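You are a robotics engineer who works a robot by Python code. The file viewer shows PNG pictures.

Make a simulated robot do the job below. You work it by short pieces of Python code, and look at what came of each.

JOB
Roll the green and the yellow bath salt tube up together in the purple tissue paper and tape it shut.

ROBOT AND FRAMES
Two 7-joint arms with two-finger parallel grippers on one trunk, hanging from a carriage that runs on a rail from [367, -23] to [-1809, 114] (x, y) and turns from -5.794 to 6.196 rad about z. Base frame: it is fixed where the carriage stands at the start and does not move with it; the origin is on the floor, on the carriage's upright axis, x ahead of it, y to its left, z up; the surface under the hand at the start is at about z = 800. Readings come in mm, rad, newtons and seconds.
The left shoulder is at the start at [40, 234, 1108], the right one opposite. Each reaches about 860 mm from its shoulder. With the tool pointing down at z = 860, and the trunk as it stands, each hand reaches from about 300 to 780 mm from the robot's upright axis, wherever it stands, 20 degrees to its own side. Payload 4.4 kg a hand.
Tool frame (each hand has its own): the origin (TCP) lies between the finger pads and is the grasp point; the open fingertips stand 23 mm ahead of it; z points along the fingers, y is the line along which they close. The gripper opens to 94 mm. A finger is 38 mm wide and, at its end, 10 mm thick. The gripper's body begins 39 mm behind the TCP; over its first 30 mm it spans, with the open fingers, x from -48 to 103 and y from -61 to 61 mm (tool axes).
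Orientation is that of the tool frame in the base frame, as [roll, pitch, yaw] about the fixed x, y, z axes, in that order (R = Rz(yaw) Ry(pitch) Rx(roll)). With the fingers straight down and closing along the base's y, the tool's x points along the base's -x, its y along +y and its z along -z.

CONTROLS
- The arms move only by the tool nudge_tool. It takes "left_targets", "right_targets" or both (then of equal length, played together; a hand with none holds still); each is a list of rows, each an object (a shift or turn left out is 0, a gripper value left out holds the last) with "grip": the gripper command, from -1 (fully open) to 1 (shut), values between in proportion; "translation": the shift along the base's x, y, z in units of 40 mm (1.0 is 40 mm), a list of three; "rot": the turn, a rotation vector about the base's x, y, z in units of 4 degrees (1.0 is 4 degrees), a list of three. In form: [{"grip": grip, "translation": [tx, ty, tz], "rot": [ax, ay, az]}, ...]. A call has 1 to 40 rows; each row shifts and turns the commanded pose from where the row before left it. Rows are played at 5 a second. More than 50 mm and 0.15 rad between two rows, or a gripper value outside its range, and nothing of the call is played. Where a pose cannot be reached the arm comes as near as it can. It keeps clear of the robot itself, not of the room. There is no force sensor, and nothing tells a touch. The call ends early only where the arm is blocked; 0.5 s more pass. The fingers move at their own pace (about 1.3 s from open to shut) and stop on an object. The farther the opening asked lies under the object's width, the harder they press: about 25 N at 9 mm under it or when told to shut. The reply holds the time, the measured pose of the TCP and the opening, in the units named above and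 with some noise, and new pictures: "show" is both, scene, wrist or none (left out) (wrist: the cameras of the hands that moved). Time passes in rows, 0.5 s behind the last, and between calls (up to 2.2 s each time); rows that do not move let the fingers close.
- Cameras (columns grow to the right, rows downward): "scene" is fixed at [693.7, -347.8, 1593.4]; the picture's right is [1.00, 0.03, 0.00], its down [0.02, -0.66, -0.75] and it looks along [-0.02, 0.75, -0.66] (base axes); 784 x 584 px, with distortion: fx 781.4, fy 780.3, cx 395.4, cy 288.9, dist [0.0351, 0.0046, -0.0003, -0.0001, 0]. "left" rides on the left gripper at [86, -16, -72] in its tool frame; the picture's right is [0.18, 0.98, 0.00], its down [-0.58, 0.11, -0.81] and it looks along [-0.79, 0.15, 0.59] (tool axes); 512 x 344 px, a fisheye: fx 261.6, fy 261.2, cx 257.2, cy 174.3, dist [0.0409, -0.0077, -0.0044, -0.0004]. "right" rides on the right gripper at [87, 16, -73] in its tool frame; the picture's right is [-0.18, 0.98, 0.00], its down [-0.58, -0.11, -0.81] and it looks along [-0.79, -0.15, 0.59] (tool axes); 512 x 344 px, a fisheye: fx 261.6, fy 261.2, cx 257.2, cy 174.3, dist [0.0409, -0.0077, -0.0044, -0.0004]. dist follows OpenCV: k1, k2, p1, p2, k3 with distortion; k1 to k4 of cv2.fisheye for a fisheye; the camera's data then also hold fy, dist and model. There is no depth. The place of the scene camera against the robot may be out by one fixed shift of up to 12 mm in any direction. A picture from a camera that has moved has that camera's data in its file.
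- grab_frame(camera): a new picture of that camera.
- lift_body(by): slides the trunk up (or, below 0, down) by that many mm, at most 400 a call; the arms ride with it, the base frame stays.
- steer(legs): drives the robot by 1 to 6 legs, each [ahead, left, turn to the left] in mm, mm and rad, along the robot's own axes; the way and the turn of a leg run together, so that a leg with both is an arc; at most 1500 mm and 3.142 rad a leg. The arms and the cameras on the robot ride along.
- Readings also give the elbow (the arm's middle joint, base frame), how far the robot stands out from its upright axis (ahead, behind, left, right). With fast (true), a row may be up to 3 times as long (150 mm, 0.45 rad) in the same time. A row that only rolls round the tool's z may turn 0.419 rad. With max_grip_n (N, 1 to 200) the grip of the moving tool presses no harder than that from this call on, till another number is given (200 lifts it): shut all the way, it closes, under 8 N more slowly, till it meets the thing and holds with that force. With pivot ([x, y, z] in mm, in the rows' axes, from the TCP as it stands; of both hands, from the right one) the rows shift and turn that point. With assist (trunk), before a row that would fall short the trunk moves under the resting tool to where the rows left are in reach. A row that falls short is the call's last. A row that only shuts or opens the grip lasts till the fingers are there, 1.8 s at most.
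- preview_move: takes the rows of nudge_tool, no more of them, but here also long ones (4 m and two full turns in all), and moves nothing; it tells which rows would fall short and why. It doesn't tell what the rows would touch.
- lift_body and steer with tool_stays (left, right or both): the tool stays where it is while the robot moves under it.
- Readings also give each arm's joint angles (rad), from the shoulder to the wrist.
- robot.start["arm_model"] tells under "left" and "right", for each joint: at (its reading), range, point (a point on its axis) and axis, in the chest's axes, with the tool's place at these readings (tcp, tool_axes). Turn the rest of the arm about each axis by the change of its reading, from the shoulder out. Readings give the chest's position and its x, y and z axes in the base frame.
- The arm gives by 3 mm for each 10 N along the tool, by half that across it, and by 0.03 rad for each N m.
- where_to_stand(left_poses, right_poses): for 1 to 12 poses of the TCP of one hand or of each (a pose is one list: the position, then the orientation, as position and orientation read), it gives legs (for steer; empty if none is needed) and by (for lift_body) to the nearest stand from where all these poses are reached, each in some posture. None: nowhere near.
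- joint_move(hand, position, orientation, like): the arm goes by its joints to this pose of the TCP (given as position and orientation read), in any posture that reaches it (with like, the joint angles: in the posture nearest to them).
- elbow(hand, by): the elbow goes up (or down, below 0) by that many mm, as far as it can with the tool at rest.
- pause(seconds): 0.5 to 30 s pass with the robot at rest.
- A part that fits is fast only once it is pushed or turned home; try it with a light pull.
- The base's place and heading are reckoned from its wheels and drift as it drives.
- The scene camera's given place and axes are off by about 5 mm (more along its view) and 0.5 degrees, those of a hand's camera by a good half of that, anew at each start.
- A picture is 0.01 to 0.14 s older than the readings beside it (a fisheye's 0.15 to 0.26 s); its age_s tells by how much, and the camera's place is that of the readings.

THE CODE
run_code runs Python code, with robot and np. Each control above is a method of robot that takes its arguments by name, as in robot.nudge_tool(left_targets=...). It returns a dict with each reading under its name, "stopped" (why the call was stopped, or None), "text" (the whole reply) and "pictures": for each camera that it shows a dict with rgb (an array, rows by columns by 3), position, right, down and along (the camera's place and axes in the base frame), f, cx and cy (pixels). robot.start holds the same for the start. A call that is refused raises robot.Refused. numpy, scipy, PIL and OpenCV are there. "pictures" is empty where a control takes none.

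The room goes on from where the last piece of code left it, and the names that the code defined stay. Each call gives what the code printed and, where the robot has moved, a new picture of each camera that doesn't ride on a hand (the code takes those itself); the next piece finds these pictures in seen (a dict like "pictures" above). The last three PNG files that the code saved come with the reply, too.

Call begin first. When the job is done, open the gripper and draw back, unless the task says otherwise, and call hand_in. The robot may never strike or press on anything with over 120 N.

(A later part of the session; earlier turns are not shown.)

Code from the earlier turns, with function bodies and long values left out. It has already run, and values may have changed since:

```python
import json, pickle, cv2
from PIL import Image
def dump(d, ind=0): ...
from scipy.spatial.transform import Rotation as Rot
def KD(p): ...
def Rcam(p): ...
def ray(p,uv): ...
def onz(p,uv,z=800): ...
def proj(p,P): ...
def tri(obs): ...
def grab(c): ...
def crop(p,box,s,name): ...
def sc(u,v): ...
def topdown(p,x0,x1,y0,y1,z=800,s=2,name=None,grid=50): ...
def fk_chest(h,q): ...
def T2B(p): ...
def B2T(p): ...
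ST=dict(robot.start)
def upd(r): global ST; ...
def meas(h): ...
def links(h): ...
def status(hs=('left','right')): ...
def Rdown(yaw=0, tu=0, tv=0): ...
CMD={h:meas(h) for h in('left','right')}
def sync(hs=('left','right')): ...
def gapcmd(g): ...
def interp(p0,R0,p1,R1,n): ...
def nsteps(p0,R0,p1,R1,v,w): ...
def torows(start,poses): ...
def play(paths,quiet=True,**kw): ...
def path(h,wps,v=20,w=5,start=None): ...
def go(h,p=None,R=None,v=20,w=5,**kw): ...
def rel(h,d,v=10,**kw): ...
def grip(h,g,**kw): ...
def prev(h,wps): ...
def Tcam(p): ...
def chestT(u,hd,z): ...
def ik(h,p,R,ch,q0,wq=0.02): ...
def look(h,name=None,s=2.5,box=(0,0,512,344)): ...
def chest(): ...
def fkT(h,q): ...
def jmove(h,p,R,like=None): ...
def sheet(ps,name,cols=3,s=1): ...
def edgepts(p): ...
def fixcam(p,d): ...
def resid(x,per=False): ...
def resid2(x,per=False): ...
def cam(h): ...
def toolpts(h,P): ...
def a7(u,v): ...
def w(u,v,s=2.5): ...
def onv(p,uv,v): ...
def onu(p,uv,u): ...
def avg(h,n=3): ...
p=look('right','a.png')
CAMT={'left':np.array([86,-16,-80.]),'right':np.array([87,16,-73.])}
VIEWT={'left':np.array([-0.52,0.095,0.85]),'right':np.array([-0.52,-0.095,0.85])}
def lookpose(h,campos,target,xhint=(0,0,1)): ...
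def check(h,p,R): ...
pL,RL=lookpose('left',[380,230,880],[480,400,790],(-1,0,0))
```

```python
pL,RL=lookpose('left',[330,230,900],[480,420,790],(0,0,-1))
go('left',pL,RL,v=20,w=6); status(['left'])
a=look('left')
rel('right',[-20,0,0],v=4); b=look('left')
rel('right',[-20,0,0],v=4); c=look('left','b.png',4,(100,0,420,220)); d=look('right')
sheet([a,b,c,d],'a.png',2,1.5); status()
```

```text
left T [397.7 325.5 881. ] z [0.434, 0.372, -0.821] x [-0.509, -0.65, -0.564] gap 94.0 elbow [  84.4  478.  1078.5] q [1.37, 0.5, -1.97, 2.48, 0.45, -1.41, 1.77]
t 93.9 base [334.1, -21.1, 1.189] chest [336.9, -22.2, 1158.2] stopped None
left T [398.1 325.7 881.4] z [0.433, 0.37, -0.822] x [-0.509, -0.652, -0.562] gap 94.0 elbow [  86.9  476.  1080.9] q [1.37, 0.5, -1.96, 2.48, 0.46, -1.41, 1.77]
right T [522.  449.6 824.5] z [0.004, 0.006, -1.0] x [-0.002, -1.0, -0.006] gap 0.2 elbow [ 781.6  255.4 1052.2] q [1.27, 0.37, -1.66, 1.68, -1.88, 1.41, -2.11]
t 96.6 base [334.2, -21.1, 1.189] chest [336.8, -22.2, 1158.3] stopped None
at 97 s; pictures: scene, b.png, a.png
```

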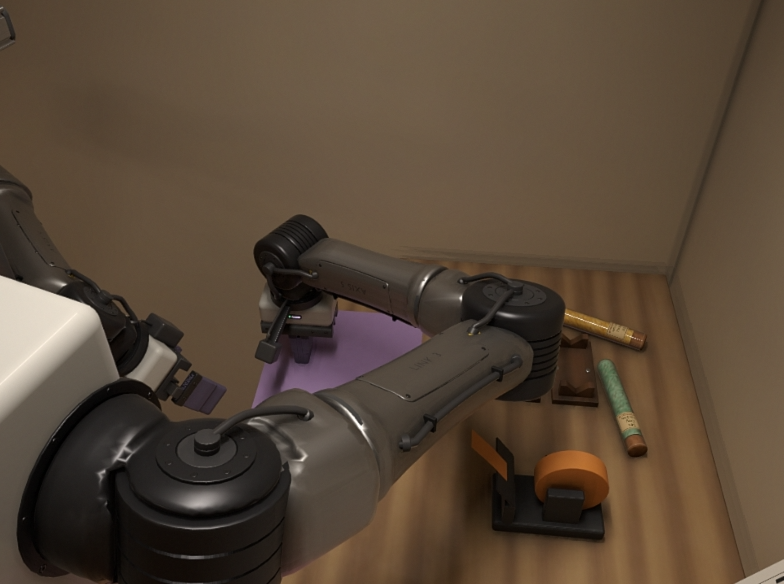

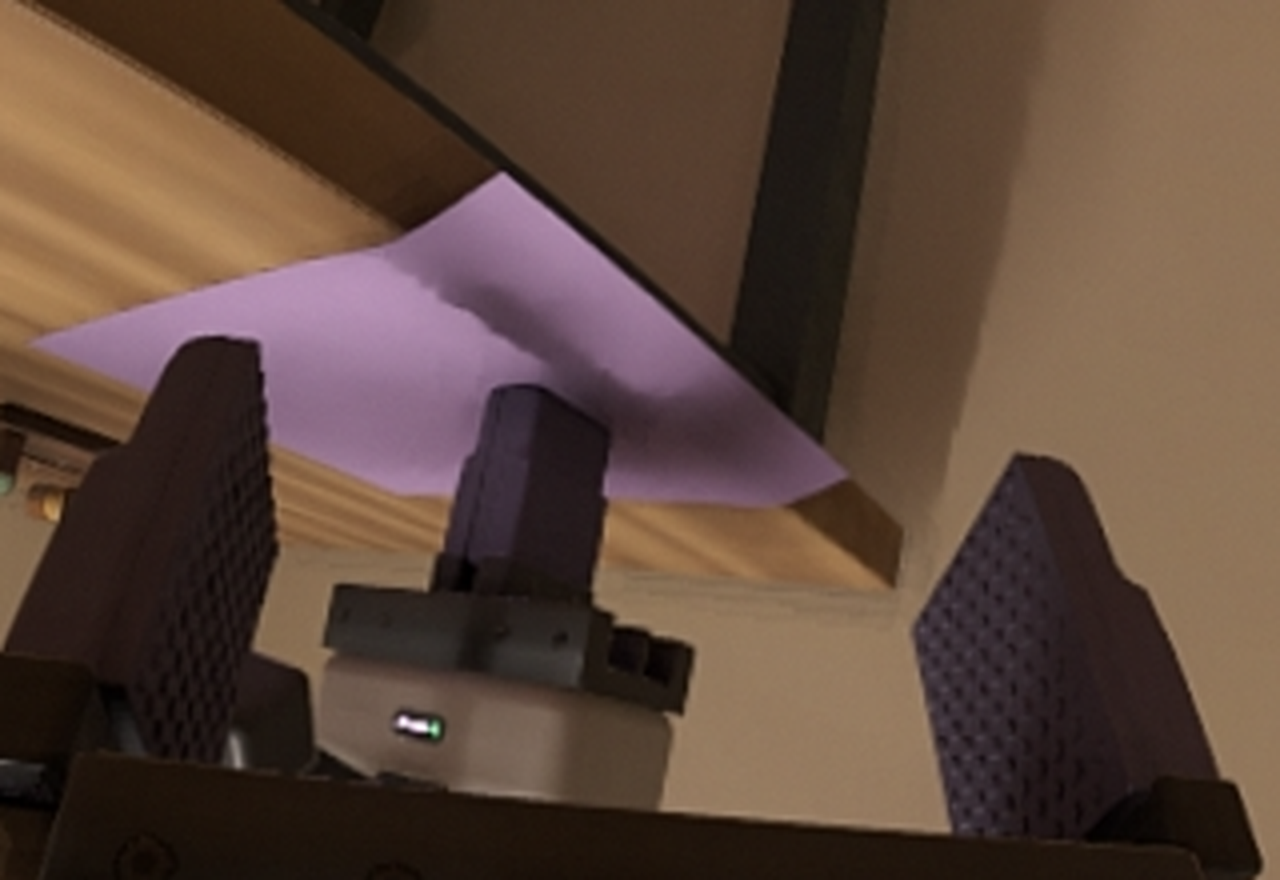

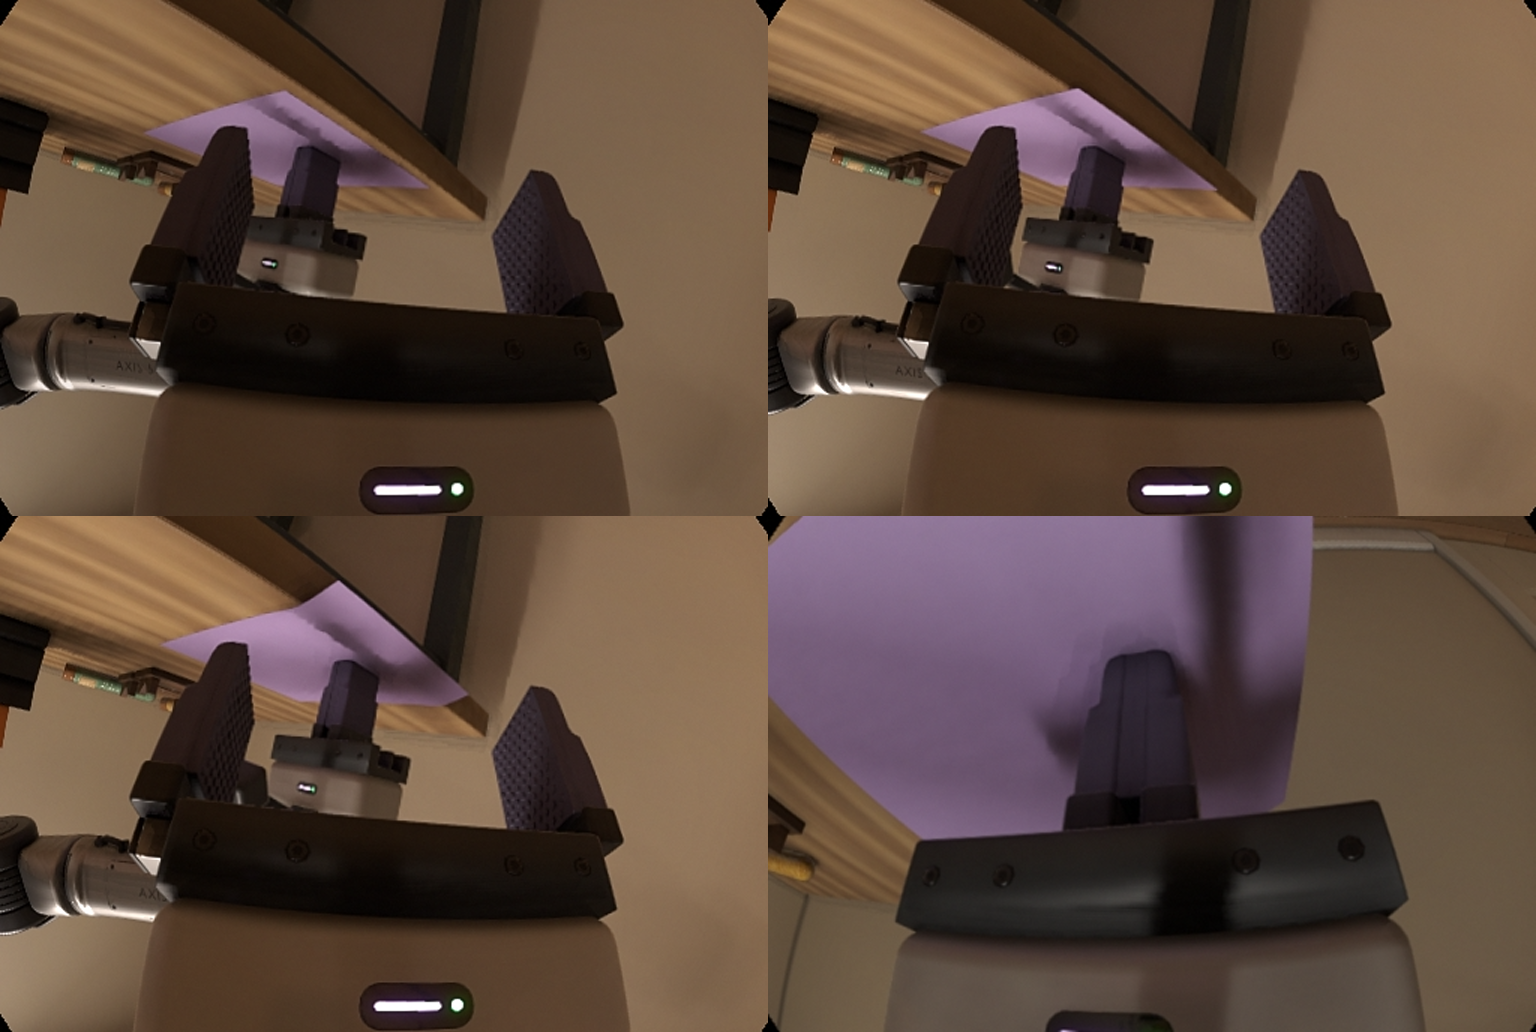

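```python
def sideview(p,v,u0,u1,z0,z1,s=6,name=None,grid=10,gain=1.3):
    xs=np.arange(u0,u1,1/s); zs=np.arange(z1,z0,-1/s)
    X,Z=np.meshgrid(xs,zs)
    uv=proj(p,np.c_[X.ravel(),np.full(X.size,v),Z.ravel()]).astype(np.float32)
    im=cv2.remap(p['rgb'],uv[:,0].reshape(X.shape),uv[:,1].reshape(X.shape),cv2.INTER_CUBIC)
    im=np.clip(im.astype(float)*gain,0,255).astype(np.uint8)
    if grid:
        for x in np.arange(np.ceil(u0/grid)*grid,u1,grid):
            u=int((x-u0)*s); cv2.putText(im,str(int(x)),(u-12,12),0,0.4,(255,255,255),1)
            for z in np.arange(np.ceil(z0/grid)*grid,z1,grid):
                cv2.drawMarker(im,(u,int((z1-z)*s)),(255,255,255),cv2.MARKER_CROSS,5,1)
        for z in np.arange(np.ceil(z0/grid)*grid,z1,grid):
            cv2.putText(im,str(int(z)),(2,int((z1-z)*s)-2),0,0.4,(255,255,255),1)
    if name: Image.fromarray(im).save(name)
    return im
c=look('left')
Image.fromarray(np.vstack([sideview(b,355,450,580,770,830,8),sideview(c,355,450,580,760,830,8)])).save('a.png')
```

```text
at 97 s; pictures: a.png
```

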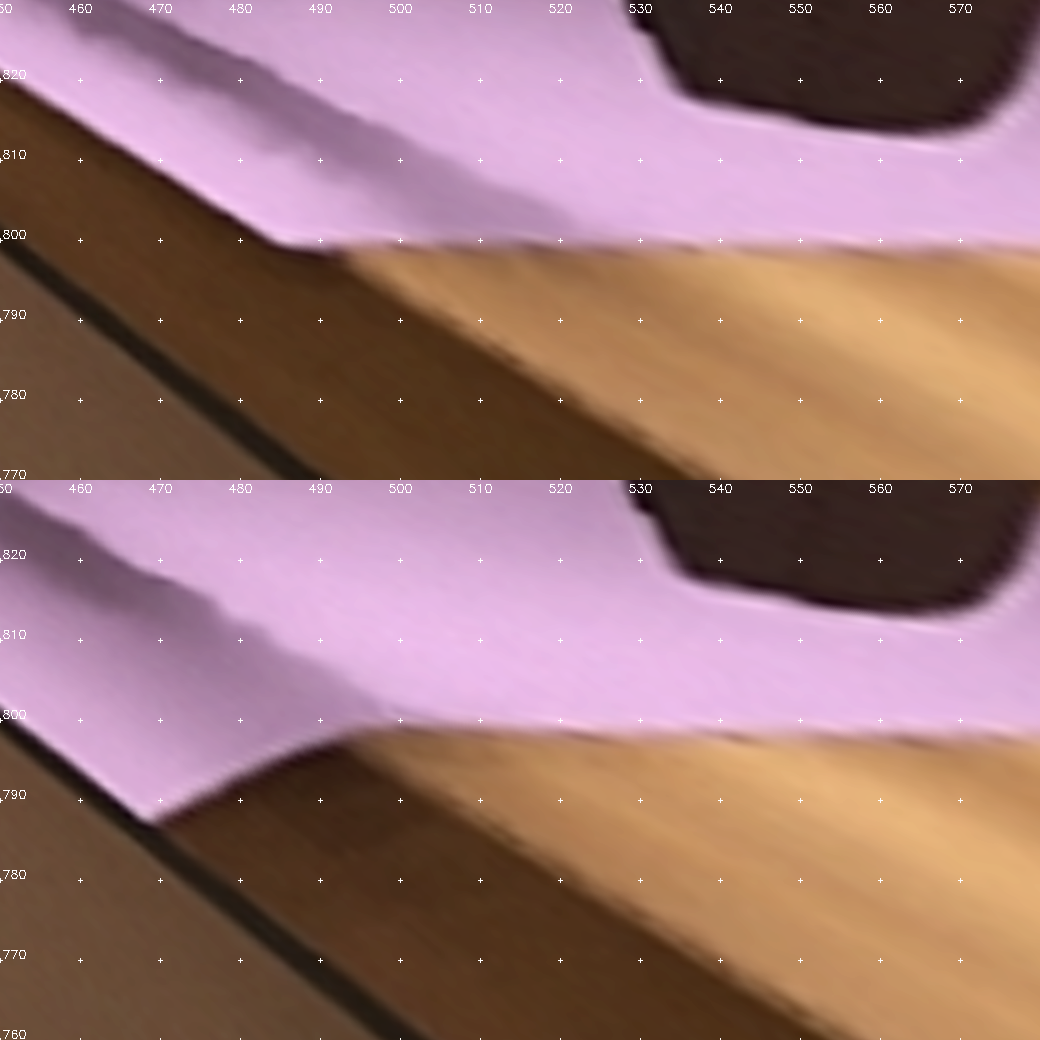

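```python
rel('right',[0,0,8],v=4); rel('right',[0,0,110],v=20)
grip('right',37)
check('right',[954,371,826],Rdown(-81.6)); check('right',[929,536,826],Rdown(-21.5)); check('right',[560,450,826],Rdown(-90))
play({'right':path('right',[([680,420,960],Rdown(10)),([860,400,960],Rdown(-60)),([950,371,920],Rdown(-81.6))],v=25,w=7)})
robot.pause(seconds=0.5); status(['right'])
p=look('right','a.png'); topdown(p,860,1060,280,480,z=812.5,s=5,name='b.png',grid=10);
```

```text
right p [954 371 826] z [0.0, 0.0, -1.0] x [-0.15, 0.99, 0.0] q [1.2, 1.04, -1.49, 1.36, -1.71, 1.29, -0.13] err 0.0 0.0 elbow [ 928.    58.7 1081.6] wrist [953.9 370.9 988. ]
right p [929 536 826] z [0.0, 0.0, -1.0] x [-0.93, 0.37, 0.0] q [1.3, 0.45, -1.48, 0.47, -1.66, 1.34, -1.49] err 0.0 0.0 elbow [ 806.   243.1 1065.9] wrist [929.  535.9 988. ]
right p [560 450 826] z [0.0, 0.0, -1.0] x [-0.0, 1.0, 0.0] q [0.84, 0.35, -1.05, 1.68, -2.24, 1.81, 0.74] err 0.0 0.0 elbow [758.1 196.6 929.2] wrist [560. 450. 988.]
right T [950.7 375.1 918.9] z [-0.001, -0.005, -1.0] x [-0.151, 0.988, -0.005] gap 36.9 elbow [ 932.    48.3 1111.3] q [1.3, 1.09, -1.4, 1.46, -1.68, 1.49, -0.1]
t 106.2 base [334.2, -21.1, 1.189] chest [335.6, -21.3, 1159.0] stopped None
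at 107 s; pictures: scene, a.png, b.png
```

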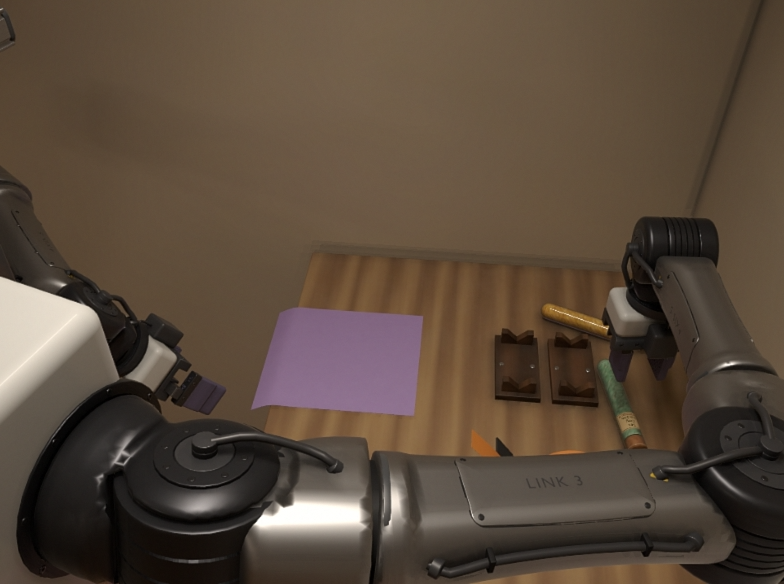

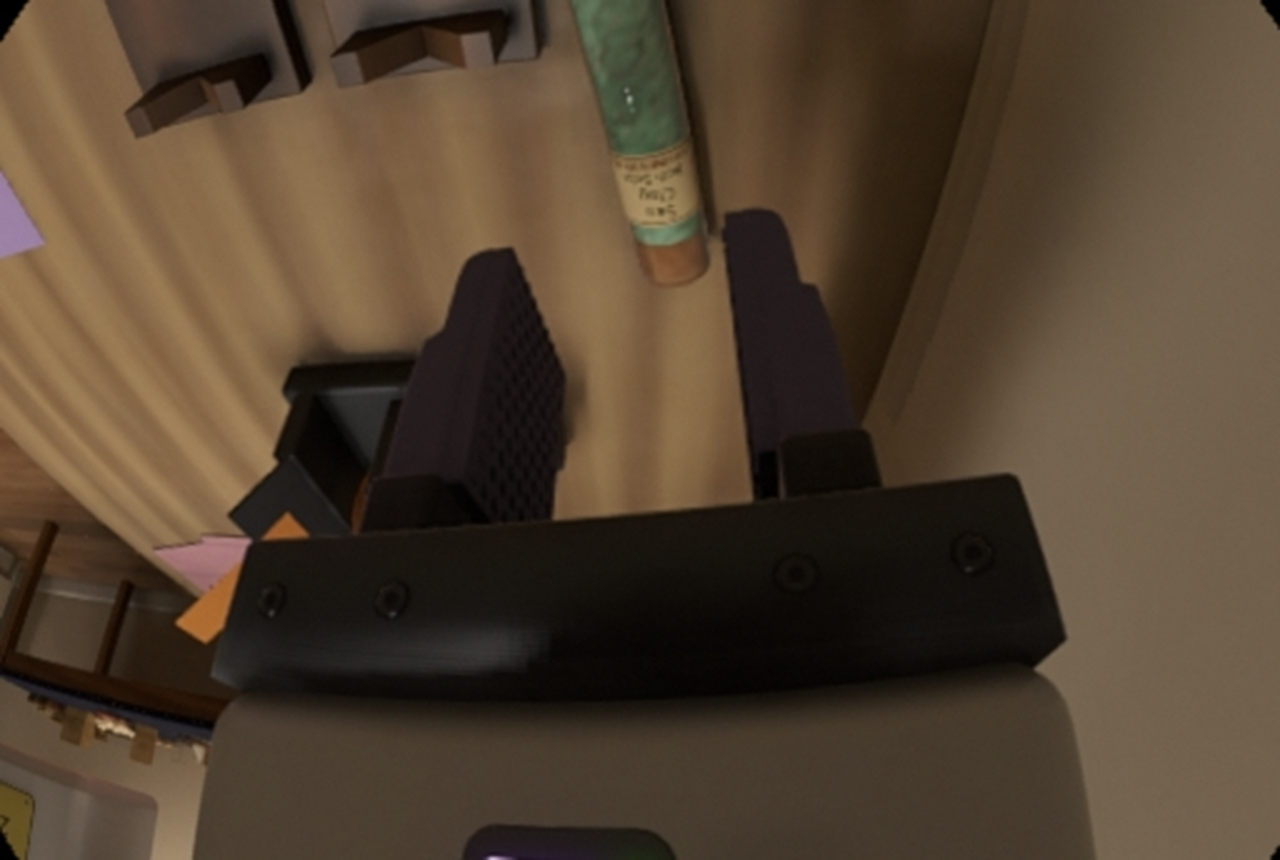

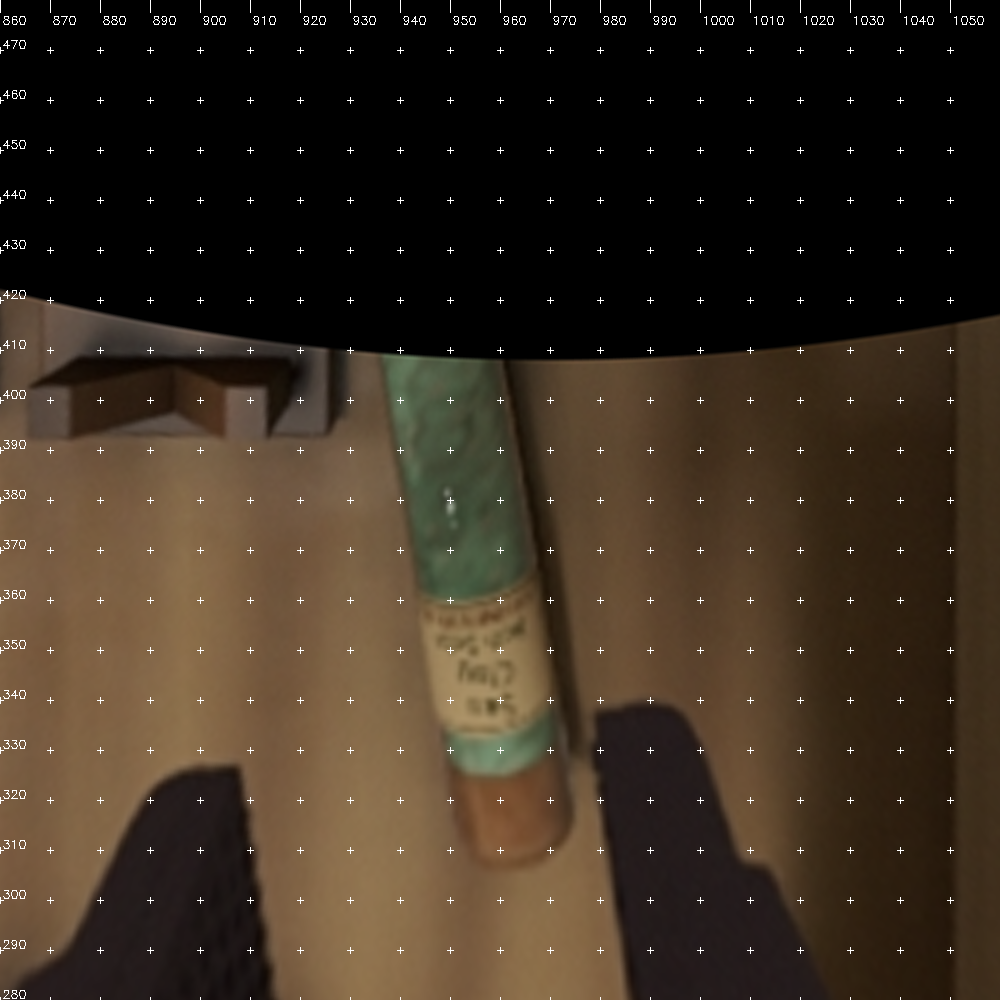

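```python
def gop(h,p=None,R=None,v=15,w=5,tol=0.7,n=2,**kw):
    p=CMD[h][0] if p is None else np.array(p,float); R=CMD[h][1] if R is None else R
    go(h,p,R,v,w,**kw)
    for i in range(n):
        pm,Rm=meas(h)
        if np.linalg.norm(pm-p)<tol and Rot.from_matrix(Rm@R.T).magnitude()<0.008: break
        sync([h]); go(h,p,R,v,w)
    return meas(h)[0]
print(gop('right',[954.5,371,860],Rdown(-81.4)))
print(gop('right',[954.5,371,827],v=8))
a=look('right')
grip('right',0,max_grip_n=10); status(['right']); b=look('right')
sheet([a,b],'a.png',2,1.5)
```

```text
[954.4 371.3 860.4]
STOPPED stopped in row 3 (right hand): the arm was blocked; the commanded pose is now the measured one
t: 111.1
left_position: [417.4, 300.5, 882.2]
left_orientation: [-3.027, 0.596, -2.295]
left_finger_gap: 94.0
left_joint angles: [1.37, 0.497, -1.963, 2.478, 0.461, -1.414, 1.77]
left_elbow: [112.8, 471.1, 1077.2]
right_position: [976.6, 314.4, 846.0]
right_orientation: [3.102, 0.014, 1.646]
right_finger_gap: 40.8
right_joint angles: [1.218, 1.054, -1.47, 1.401, -1.749, 1.347, -0.093]
right_elbow: [928.5, -3.2, 1086.7]
right joints allow a turn about the tool's z of: [3.142, -2.793]
trunk travel left (down, up): [-376.0, 394.0]
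robot x, y, heading: [334.1, -21.1, 1.189]
stands out: [662.0, 94.0, 464.0, 613.0]
chest position: [335.8, -21.3, 1157.7]
chest axes: [[0.3715, 0.9284, 0.0007], [-0.9284, 0.3715, -0.0007], [-0.0009, -0.0004, 1.0]]
stopped in row 3 (right hand): the arm was blocked; the commanded pose is now the measured one
Traceback (most recent call last):
  File "code25", line 11, in <module>
    print(gop('right',[954.5,371,827],v=8))
          ~~~^^^^^^^^^^^^^^^^^^^^^^^^^^^^^
  File "code25", line 8, in gop
    sync([h]); go(h,p,R,v,w)
               ~~^^^^^^^^^^^
  File "code4", line 61, in go
    def go(h,p=None,R=None,v=20,w=5,**kw): return play({h:path(h,[(p,R)],v,w)},**kw)
                                                  ~~~~^^^^^^^^^^^^^^^^^^^^^^^^^^^^^^
  File "code4", line 53, in play
    print('STOPPED',r['stopped']); print(r['text']); sync(paths.keys()); raise RuntimeError('stopped')
                                                                         ^^^^^^^^^^^^^^^^^^^^^^^^^^^^^
RuntimeError: stopped
at 111 s; pictures: scene
```

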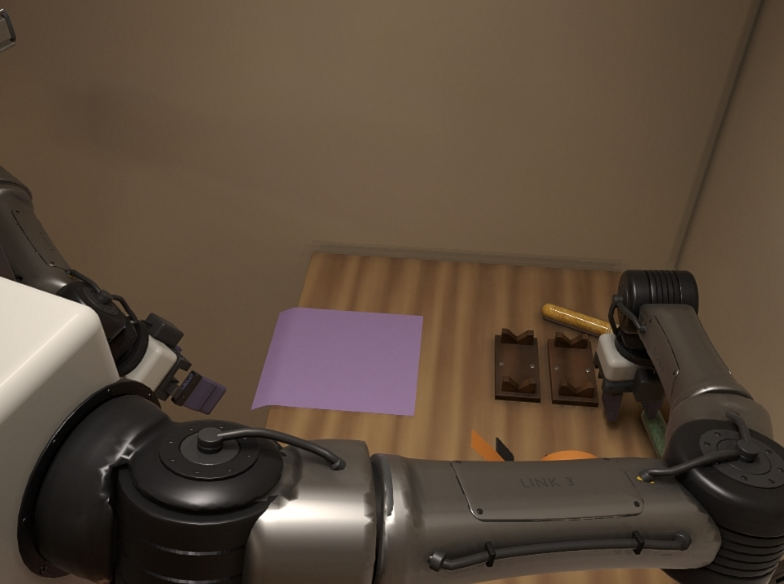

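```python
status(['right'])
a=look('right','a.png'); s_=cam('scene'); crop(s_,(540,280,740,500),5,'b.png');
topdown(a,860,1080,280,480,z=812,s=5,name='c.png',grid=10);
```

```text
right T [954.9 375.1 846. ] z [0.041, -0.008, -0.999] x [-0.138, 0.99, -0.014] gap 40.8 elbow [ 926.9   55.1 1086.7] q [1.22, 1.05, -1.47, 1.4, -1.75, 1.35, -0.09]
t 111.1 base [334.1, -21.1, 1.189] chest [335.8, -21.3, 1157.7] stopped stopped in row 3 (right hand): the arm was blocked; the commanded pose is now the measured one
at 111 s; pictures: a.png, b.png, c.png
```

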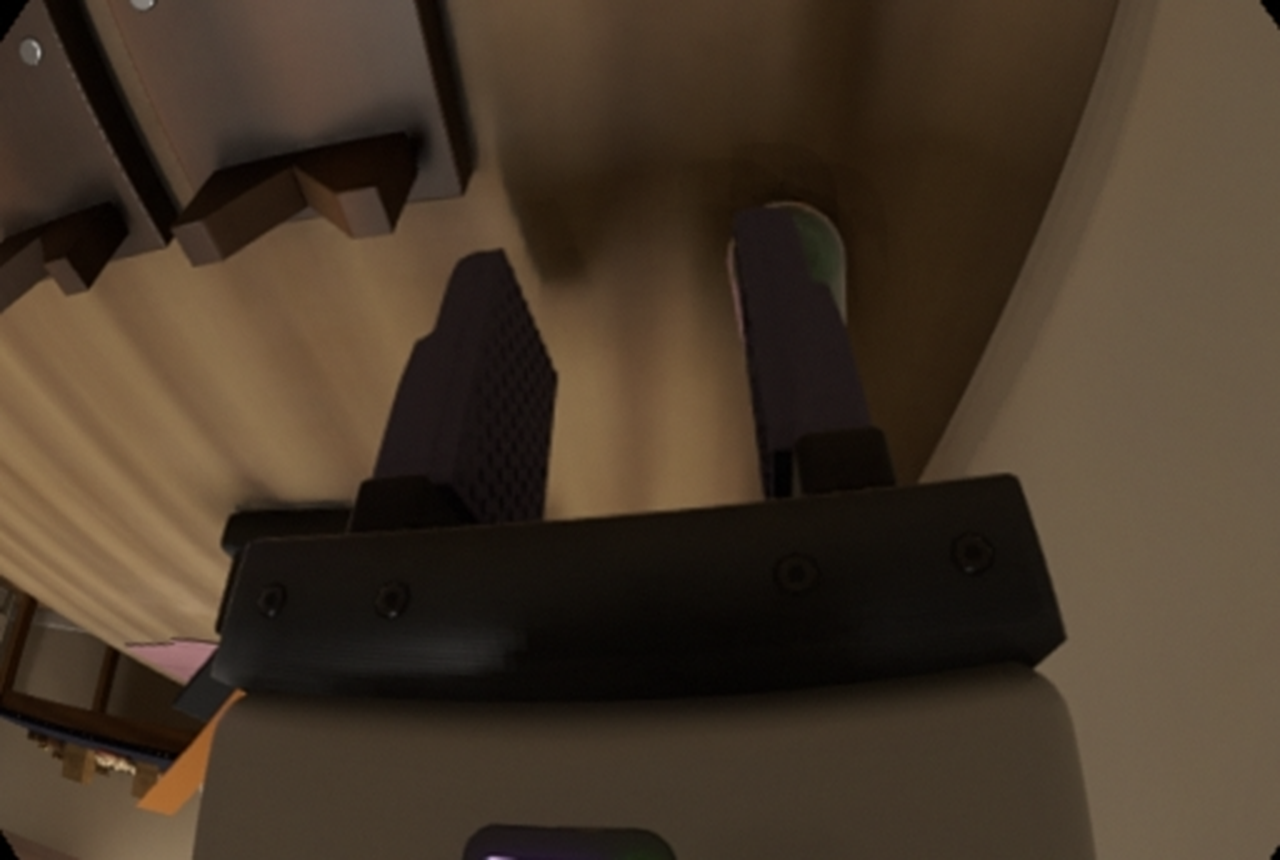

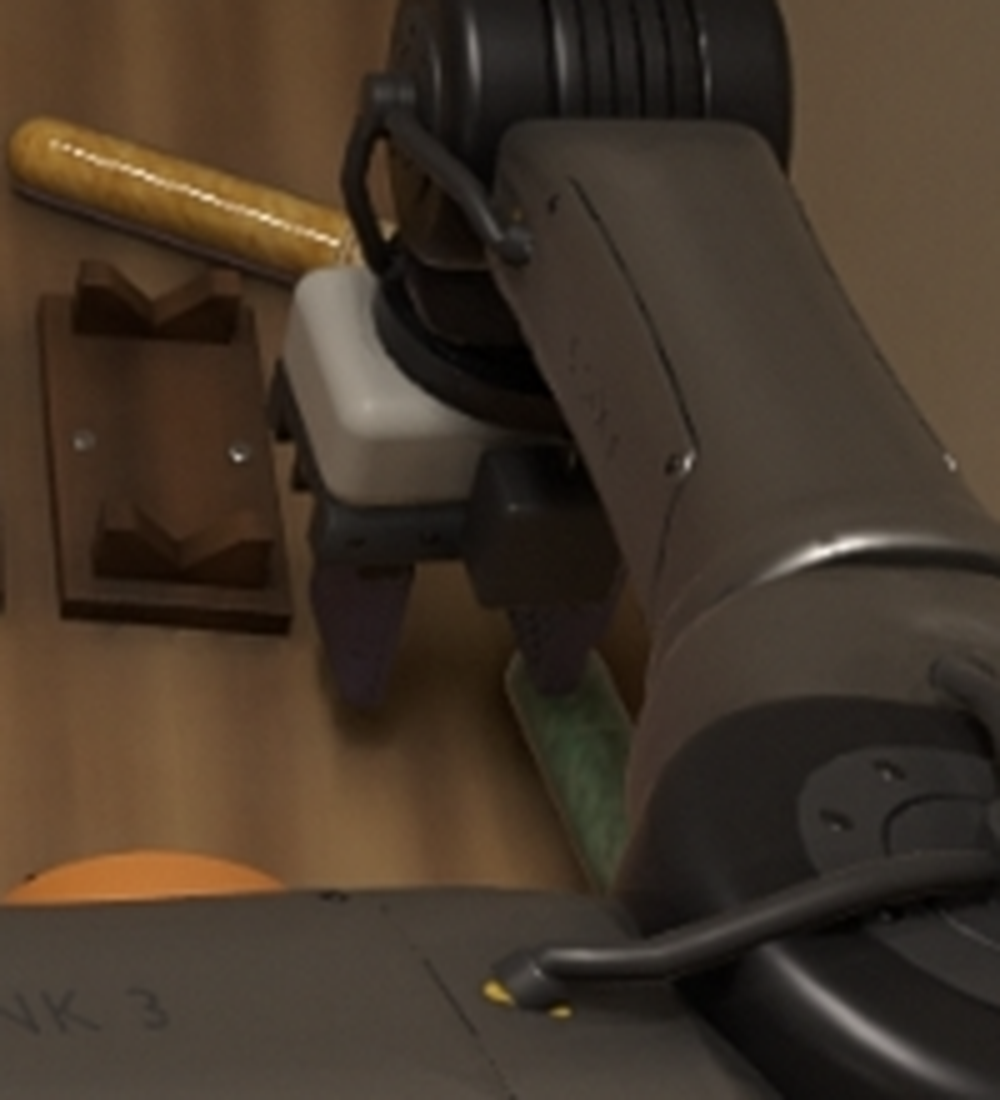

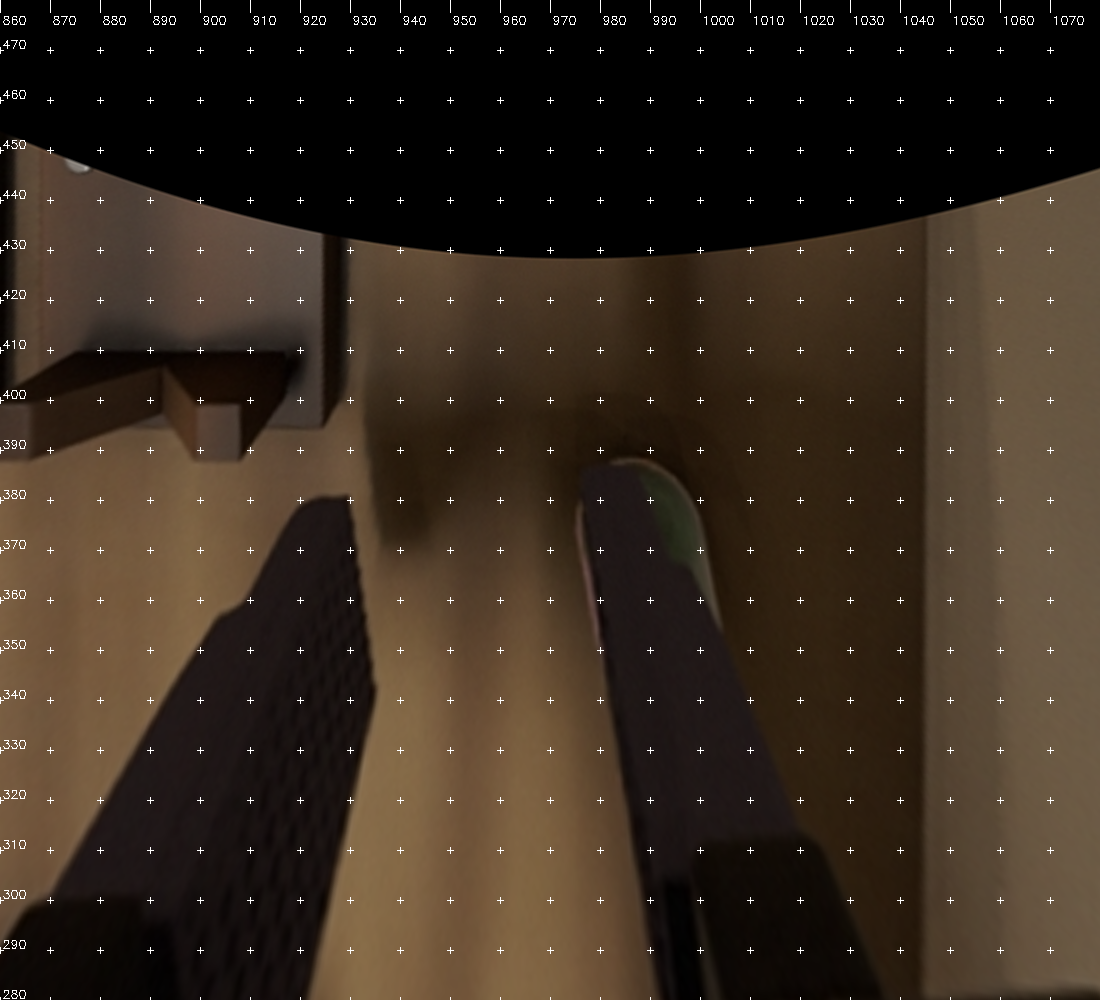

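```python
def gop(h,p=None,R=None,v=15,w=5,tol=0.7,n=2,maxcorr=4.5,**kw):
    p=CMD[h][0] if p is None else np.array(p,float); R=CMD[h][1] if R is None else R
    go(h,p,R,v,w,**kw)
    for i in range(n):
        pm,Rm=meas(h); e=np.linalg.norm(pm-p)
        if e<tol and Rot.from_matrix(Rm@R.T).magnitude()<0.008: break
        if e>maxcorr: print('large error, no correction',pm-p); break
        sync([h]); go(h,p,R,v,w)
    return meas(h)[0]
def guarded(h,p,R=None,step=4,lim=3.0):
    p=np.array(p,float); R=CMD[h][1] if R is None else R
    e0=meas(h)[0]-CMD[h][0]
    for ps in path(h,[(p,R)],step,3):
        play({h:[ps]})
        e=meas(h)[0]-CMD[h][0]-e0
        if np.linalg.norm(e)>lim:
            print('contact at',meas(h)[0],'err',e); return False
    return True
rel('right',[0,0,10],v=4); sync(['right'])
go('right',[965,350,930],Rdown(-81.4),v=15); robot.pause(seconds=0.5)
a=look('right','a.png'); topdown(a,860,1080,200,480,z=812,s=4,name='b.png',grid=10); status(['right'])
```

```text
right T [964.6 350.  930.4] z [0.001, -0.002, -1.0] x [-0.152, 0.988, -0.002] gap 35.8 elbow [ 938.4   25.3 1117.5] q [1.31, 1.16, -1.4, 1.5, -1.67, 1.5, -0.13]
t 113.9 base [334.2, -21.1, 1.189] chest [335.9, -21.6, 1157.5] stopped None
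at 114 s; pictures: scene, a.png, b.png
```

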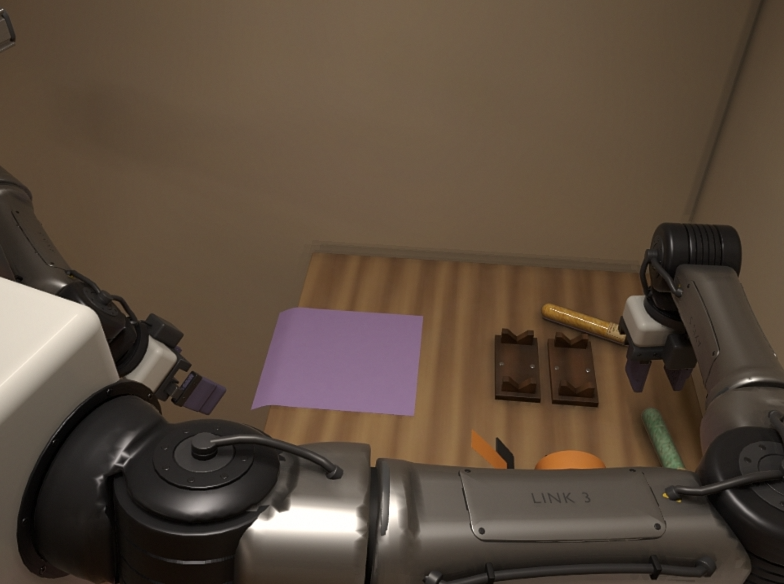

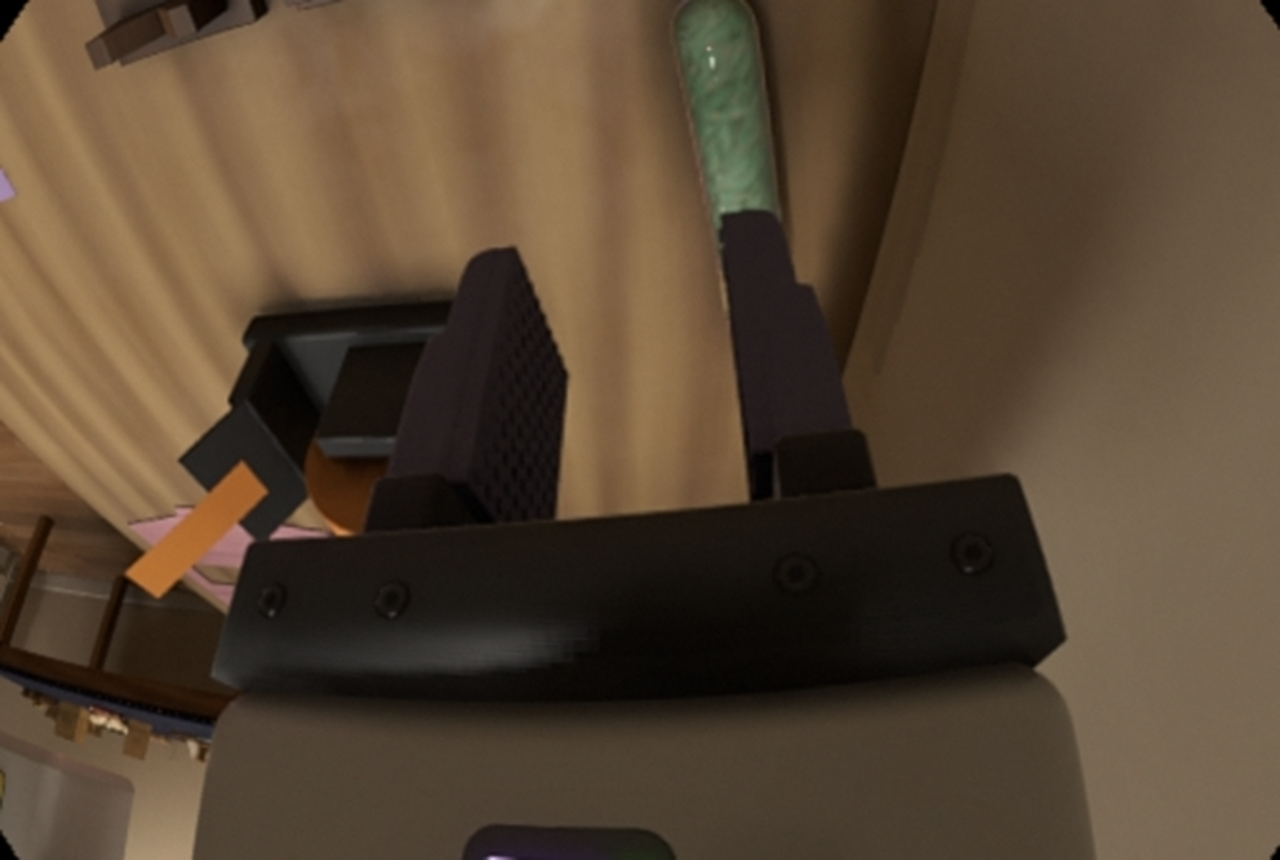

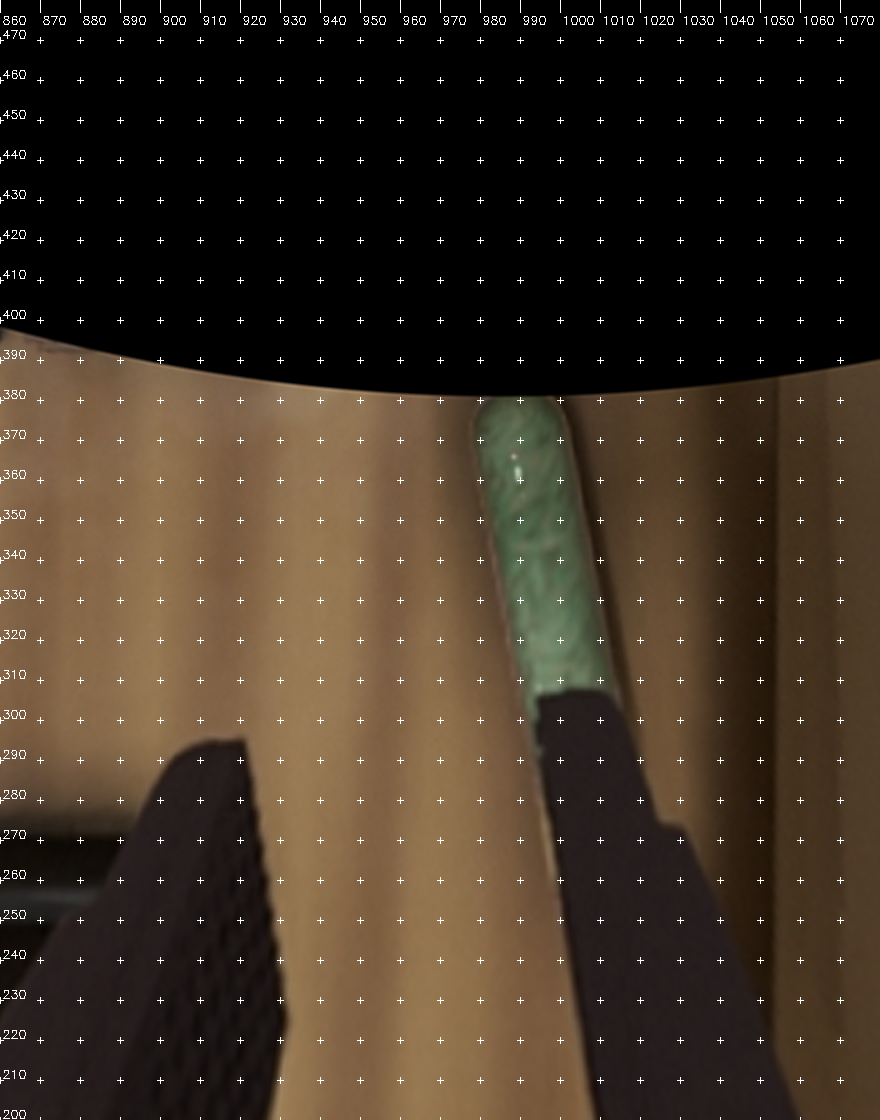

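```python
def Raxis(R,axis,deg): 
    a=np.array(axis,float); return Rot.from_rotvec(np.radians(deg)*a/np.linalg.norm(a)).as_matrix()@R
def signclear():
    pts,_=links('right'); out=[]
    for a_,b_ in((pts[1],pts[3]),(pts[3],pts[5])):
        for t in np.linspace(0,1,11):
            P=a_+(b_-a_)*t
            s=np.clip((P[0]-862)*.528+(P[2]-800)*.85,0,302); Q=np.array([862+s*.528,np.clip(P[1],-373,49),800+s*.85]); out.append(np.linalg.norm(P-Q))
    return round(min(out),1)
upd(robot.elbow(hand='right',by=60)); sync(['right']); print(signclear())
ax=np.array([np.cos(np.radians(100)),np.sin(np.radians(100)),0])
Rg=Raxis(Rdown(-80),ax,-14); print(Rg[:,2])
grip('right',40)
tc=np.array([1000.,318,812.])
gop('right',tc-Rg[:,2]*75,Rg); robot.pause(seconds=0.5)
a=look('right','a.png'); topdown(a,900,1080,200,420,z=812,s=4,name='b.png',grid=10); status(['right']); print(signclear())
```

```text
141.5
[ 0.2  0.  -1. ]
right T [982.4 313.9 885.4] z [0.238, 0.041, -0.97] x [-0.184, 0.983, -0.004] gap 39.7 elbow [ 944.6    5.4 1165.1] q [1.72, 1.22, -2.1, 1.66, -1.81, 1.18, 0.02]
t 119.2 base [334.2, -21.1, 1.189] chest [334.1, -20.7, 1159.8] stopped None
117.3
at 120 s; pictures: scene, a.png, b.png
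```

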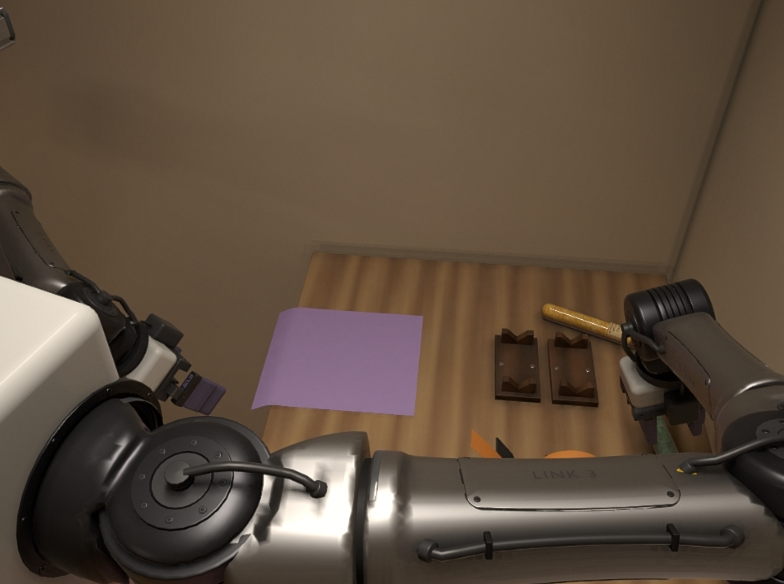

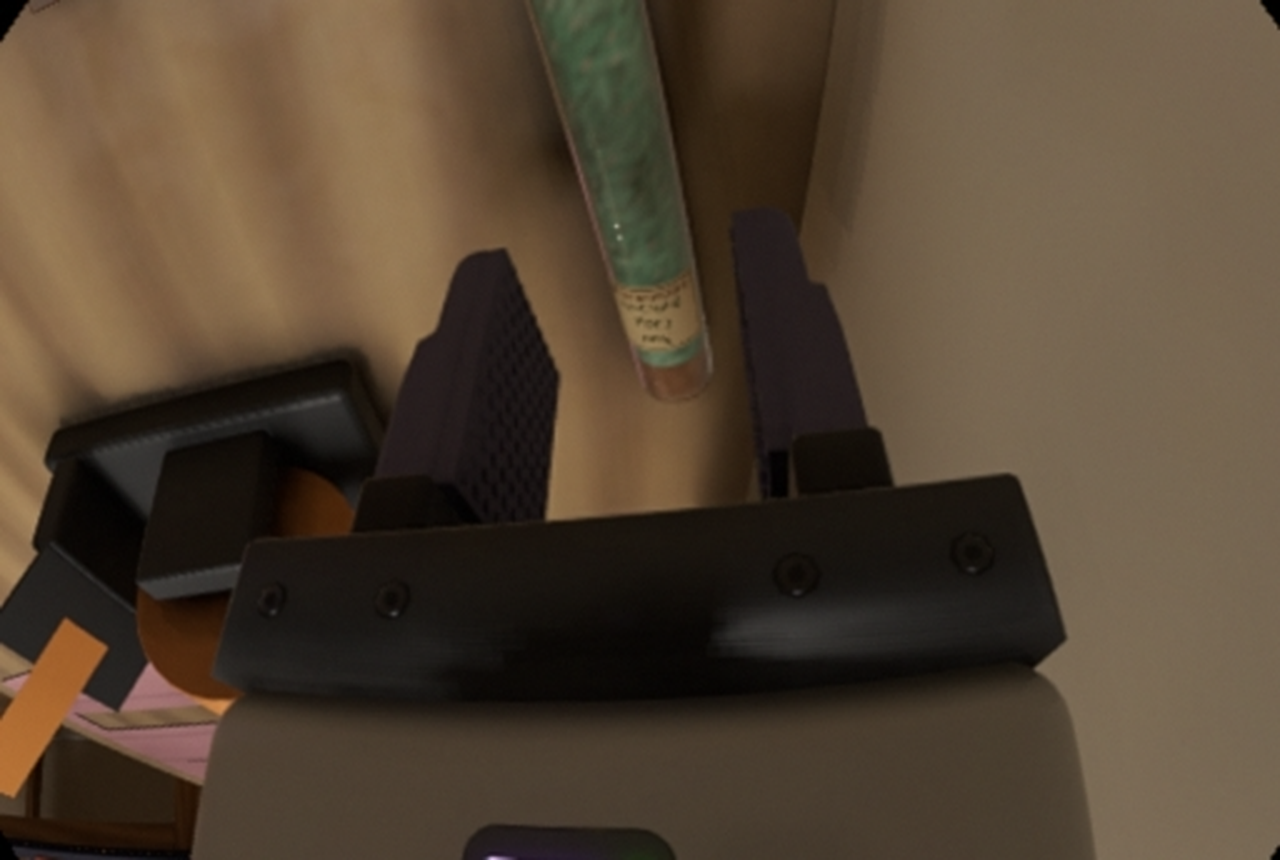

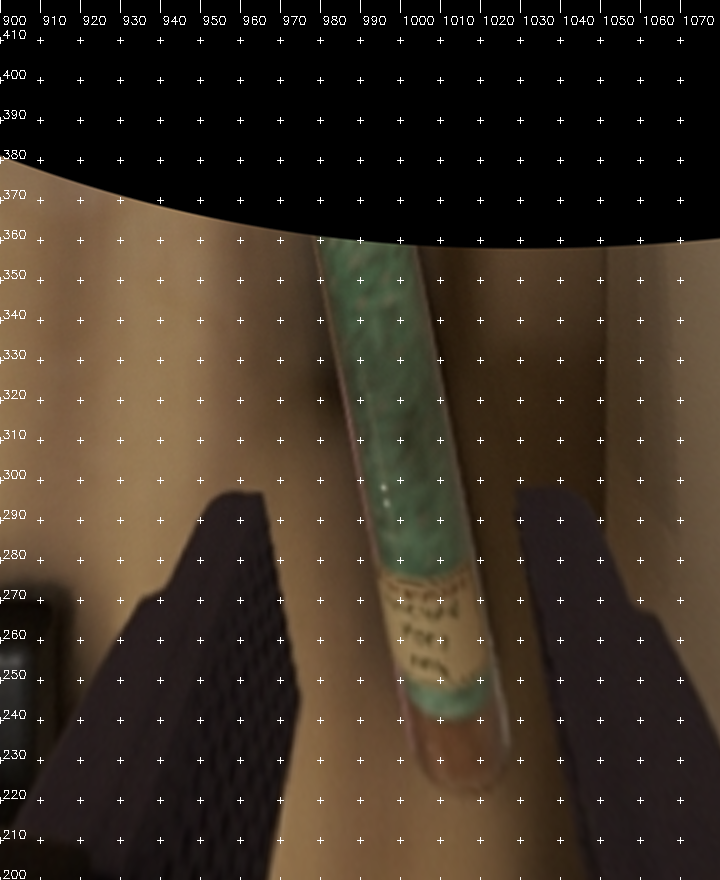

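```python
Rg=Raxis(Rdown(-80),ax,-10); tc=np.array([999.7,314,812.3])
gop('right',tc-Rg[:,2]*50,Rg); a=look('right')
grip('right',35)
ok=guarded('right',tc-Rg[:,2]*17,step=5,lim=2.5); print(ok); b=look('right')
sheet([a,b],'a.png',2,1.5); status(['right']); print(signclear())
```

```text
contact at [992.4 315.4 844.6] err [-1.3  1.4  1.9]
False
right T [992.4 315.4 844.6] z [0.166, 0.028, -0.986] x [-0.172, 0.985, -0.001] gap 36.0 elbow [ 940.3   21.  1155.3] q [1.63, 1.18, -2.11, 1.54, -1.72, 1.07, -0.05]
t 124.6 base [334.2, -21.1, 1.189] chest [335.8, -21.0, 1161.6] stopped None
104.8
at 125 s; pictures: scene, a.png
```

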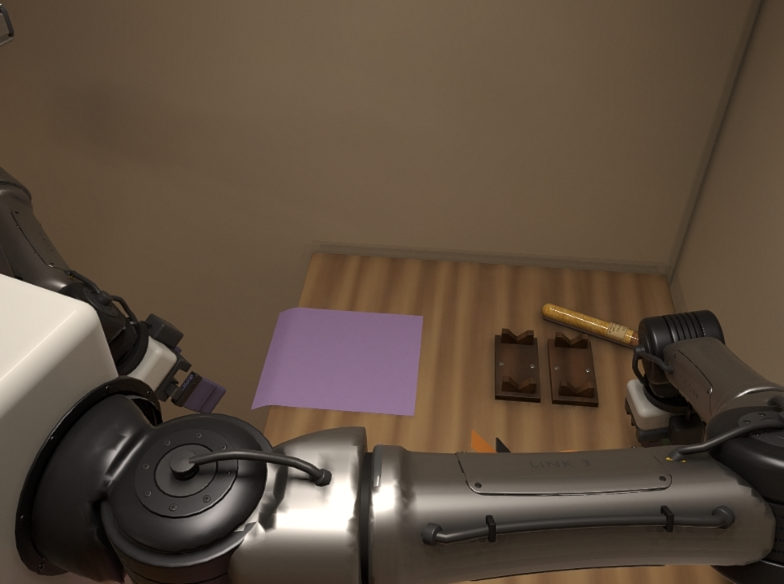

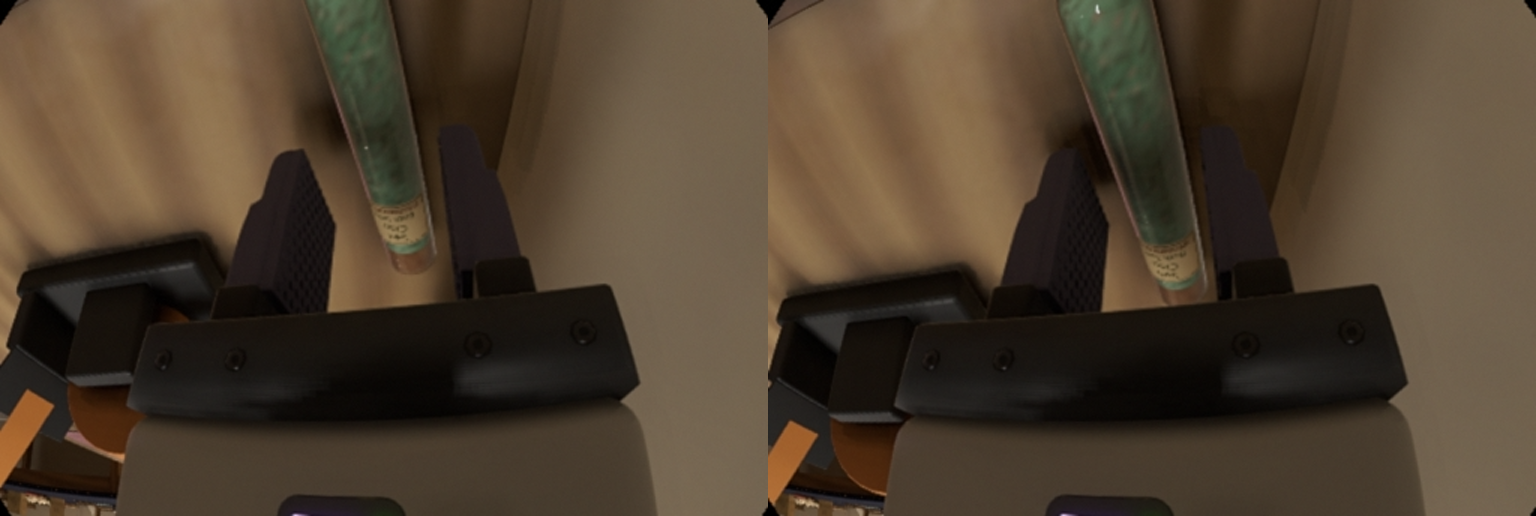

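```python
ok=guarded('right',tc-Rg[:,2]*17.5+[0.7,0,0],step=4,lim=2.5); print(ok,meas('right')[0],CMD['right'][0]); a=look('right')
if ok:
    grip('right',0,max_grip_n=10)
b=look('right')
sheet([a,b],'a.png',2,1.5); status(['right']); print(signclear())
```

```text
contact at [997.  313.8 829.7] err [ 1.5 -2.  -1.5]
False [997.  313.8 829.7] [997.4 313.5 829.5]
right T [997.  313.8 829.7] z [0.166, 0.028, -0.986] x [-0.172, 0.985, -0.001] gap 36.0 elbow [ 942.6   23.2 1149.6] q [1.6, 1.16, -2.11, 1.5, -1.72, 1.03, -0.07]
t 127.0 base [334.2, -21.1, 1.189] chest [335.8, -20.9, 1161.5] stopped None
101.5
at 127 s; pictures: scene, a.png
```

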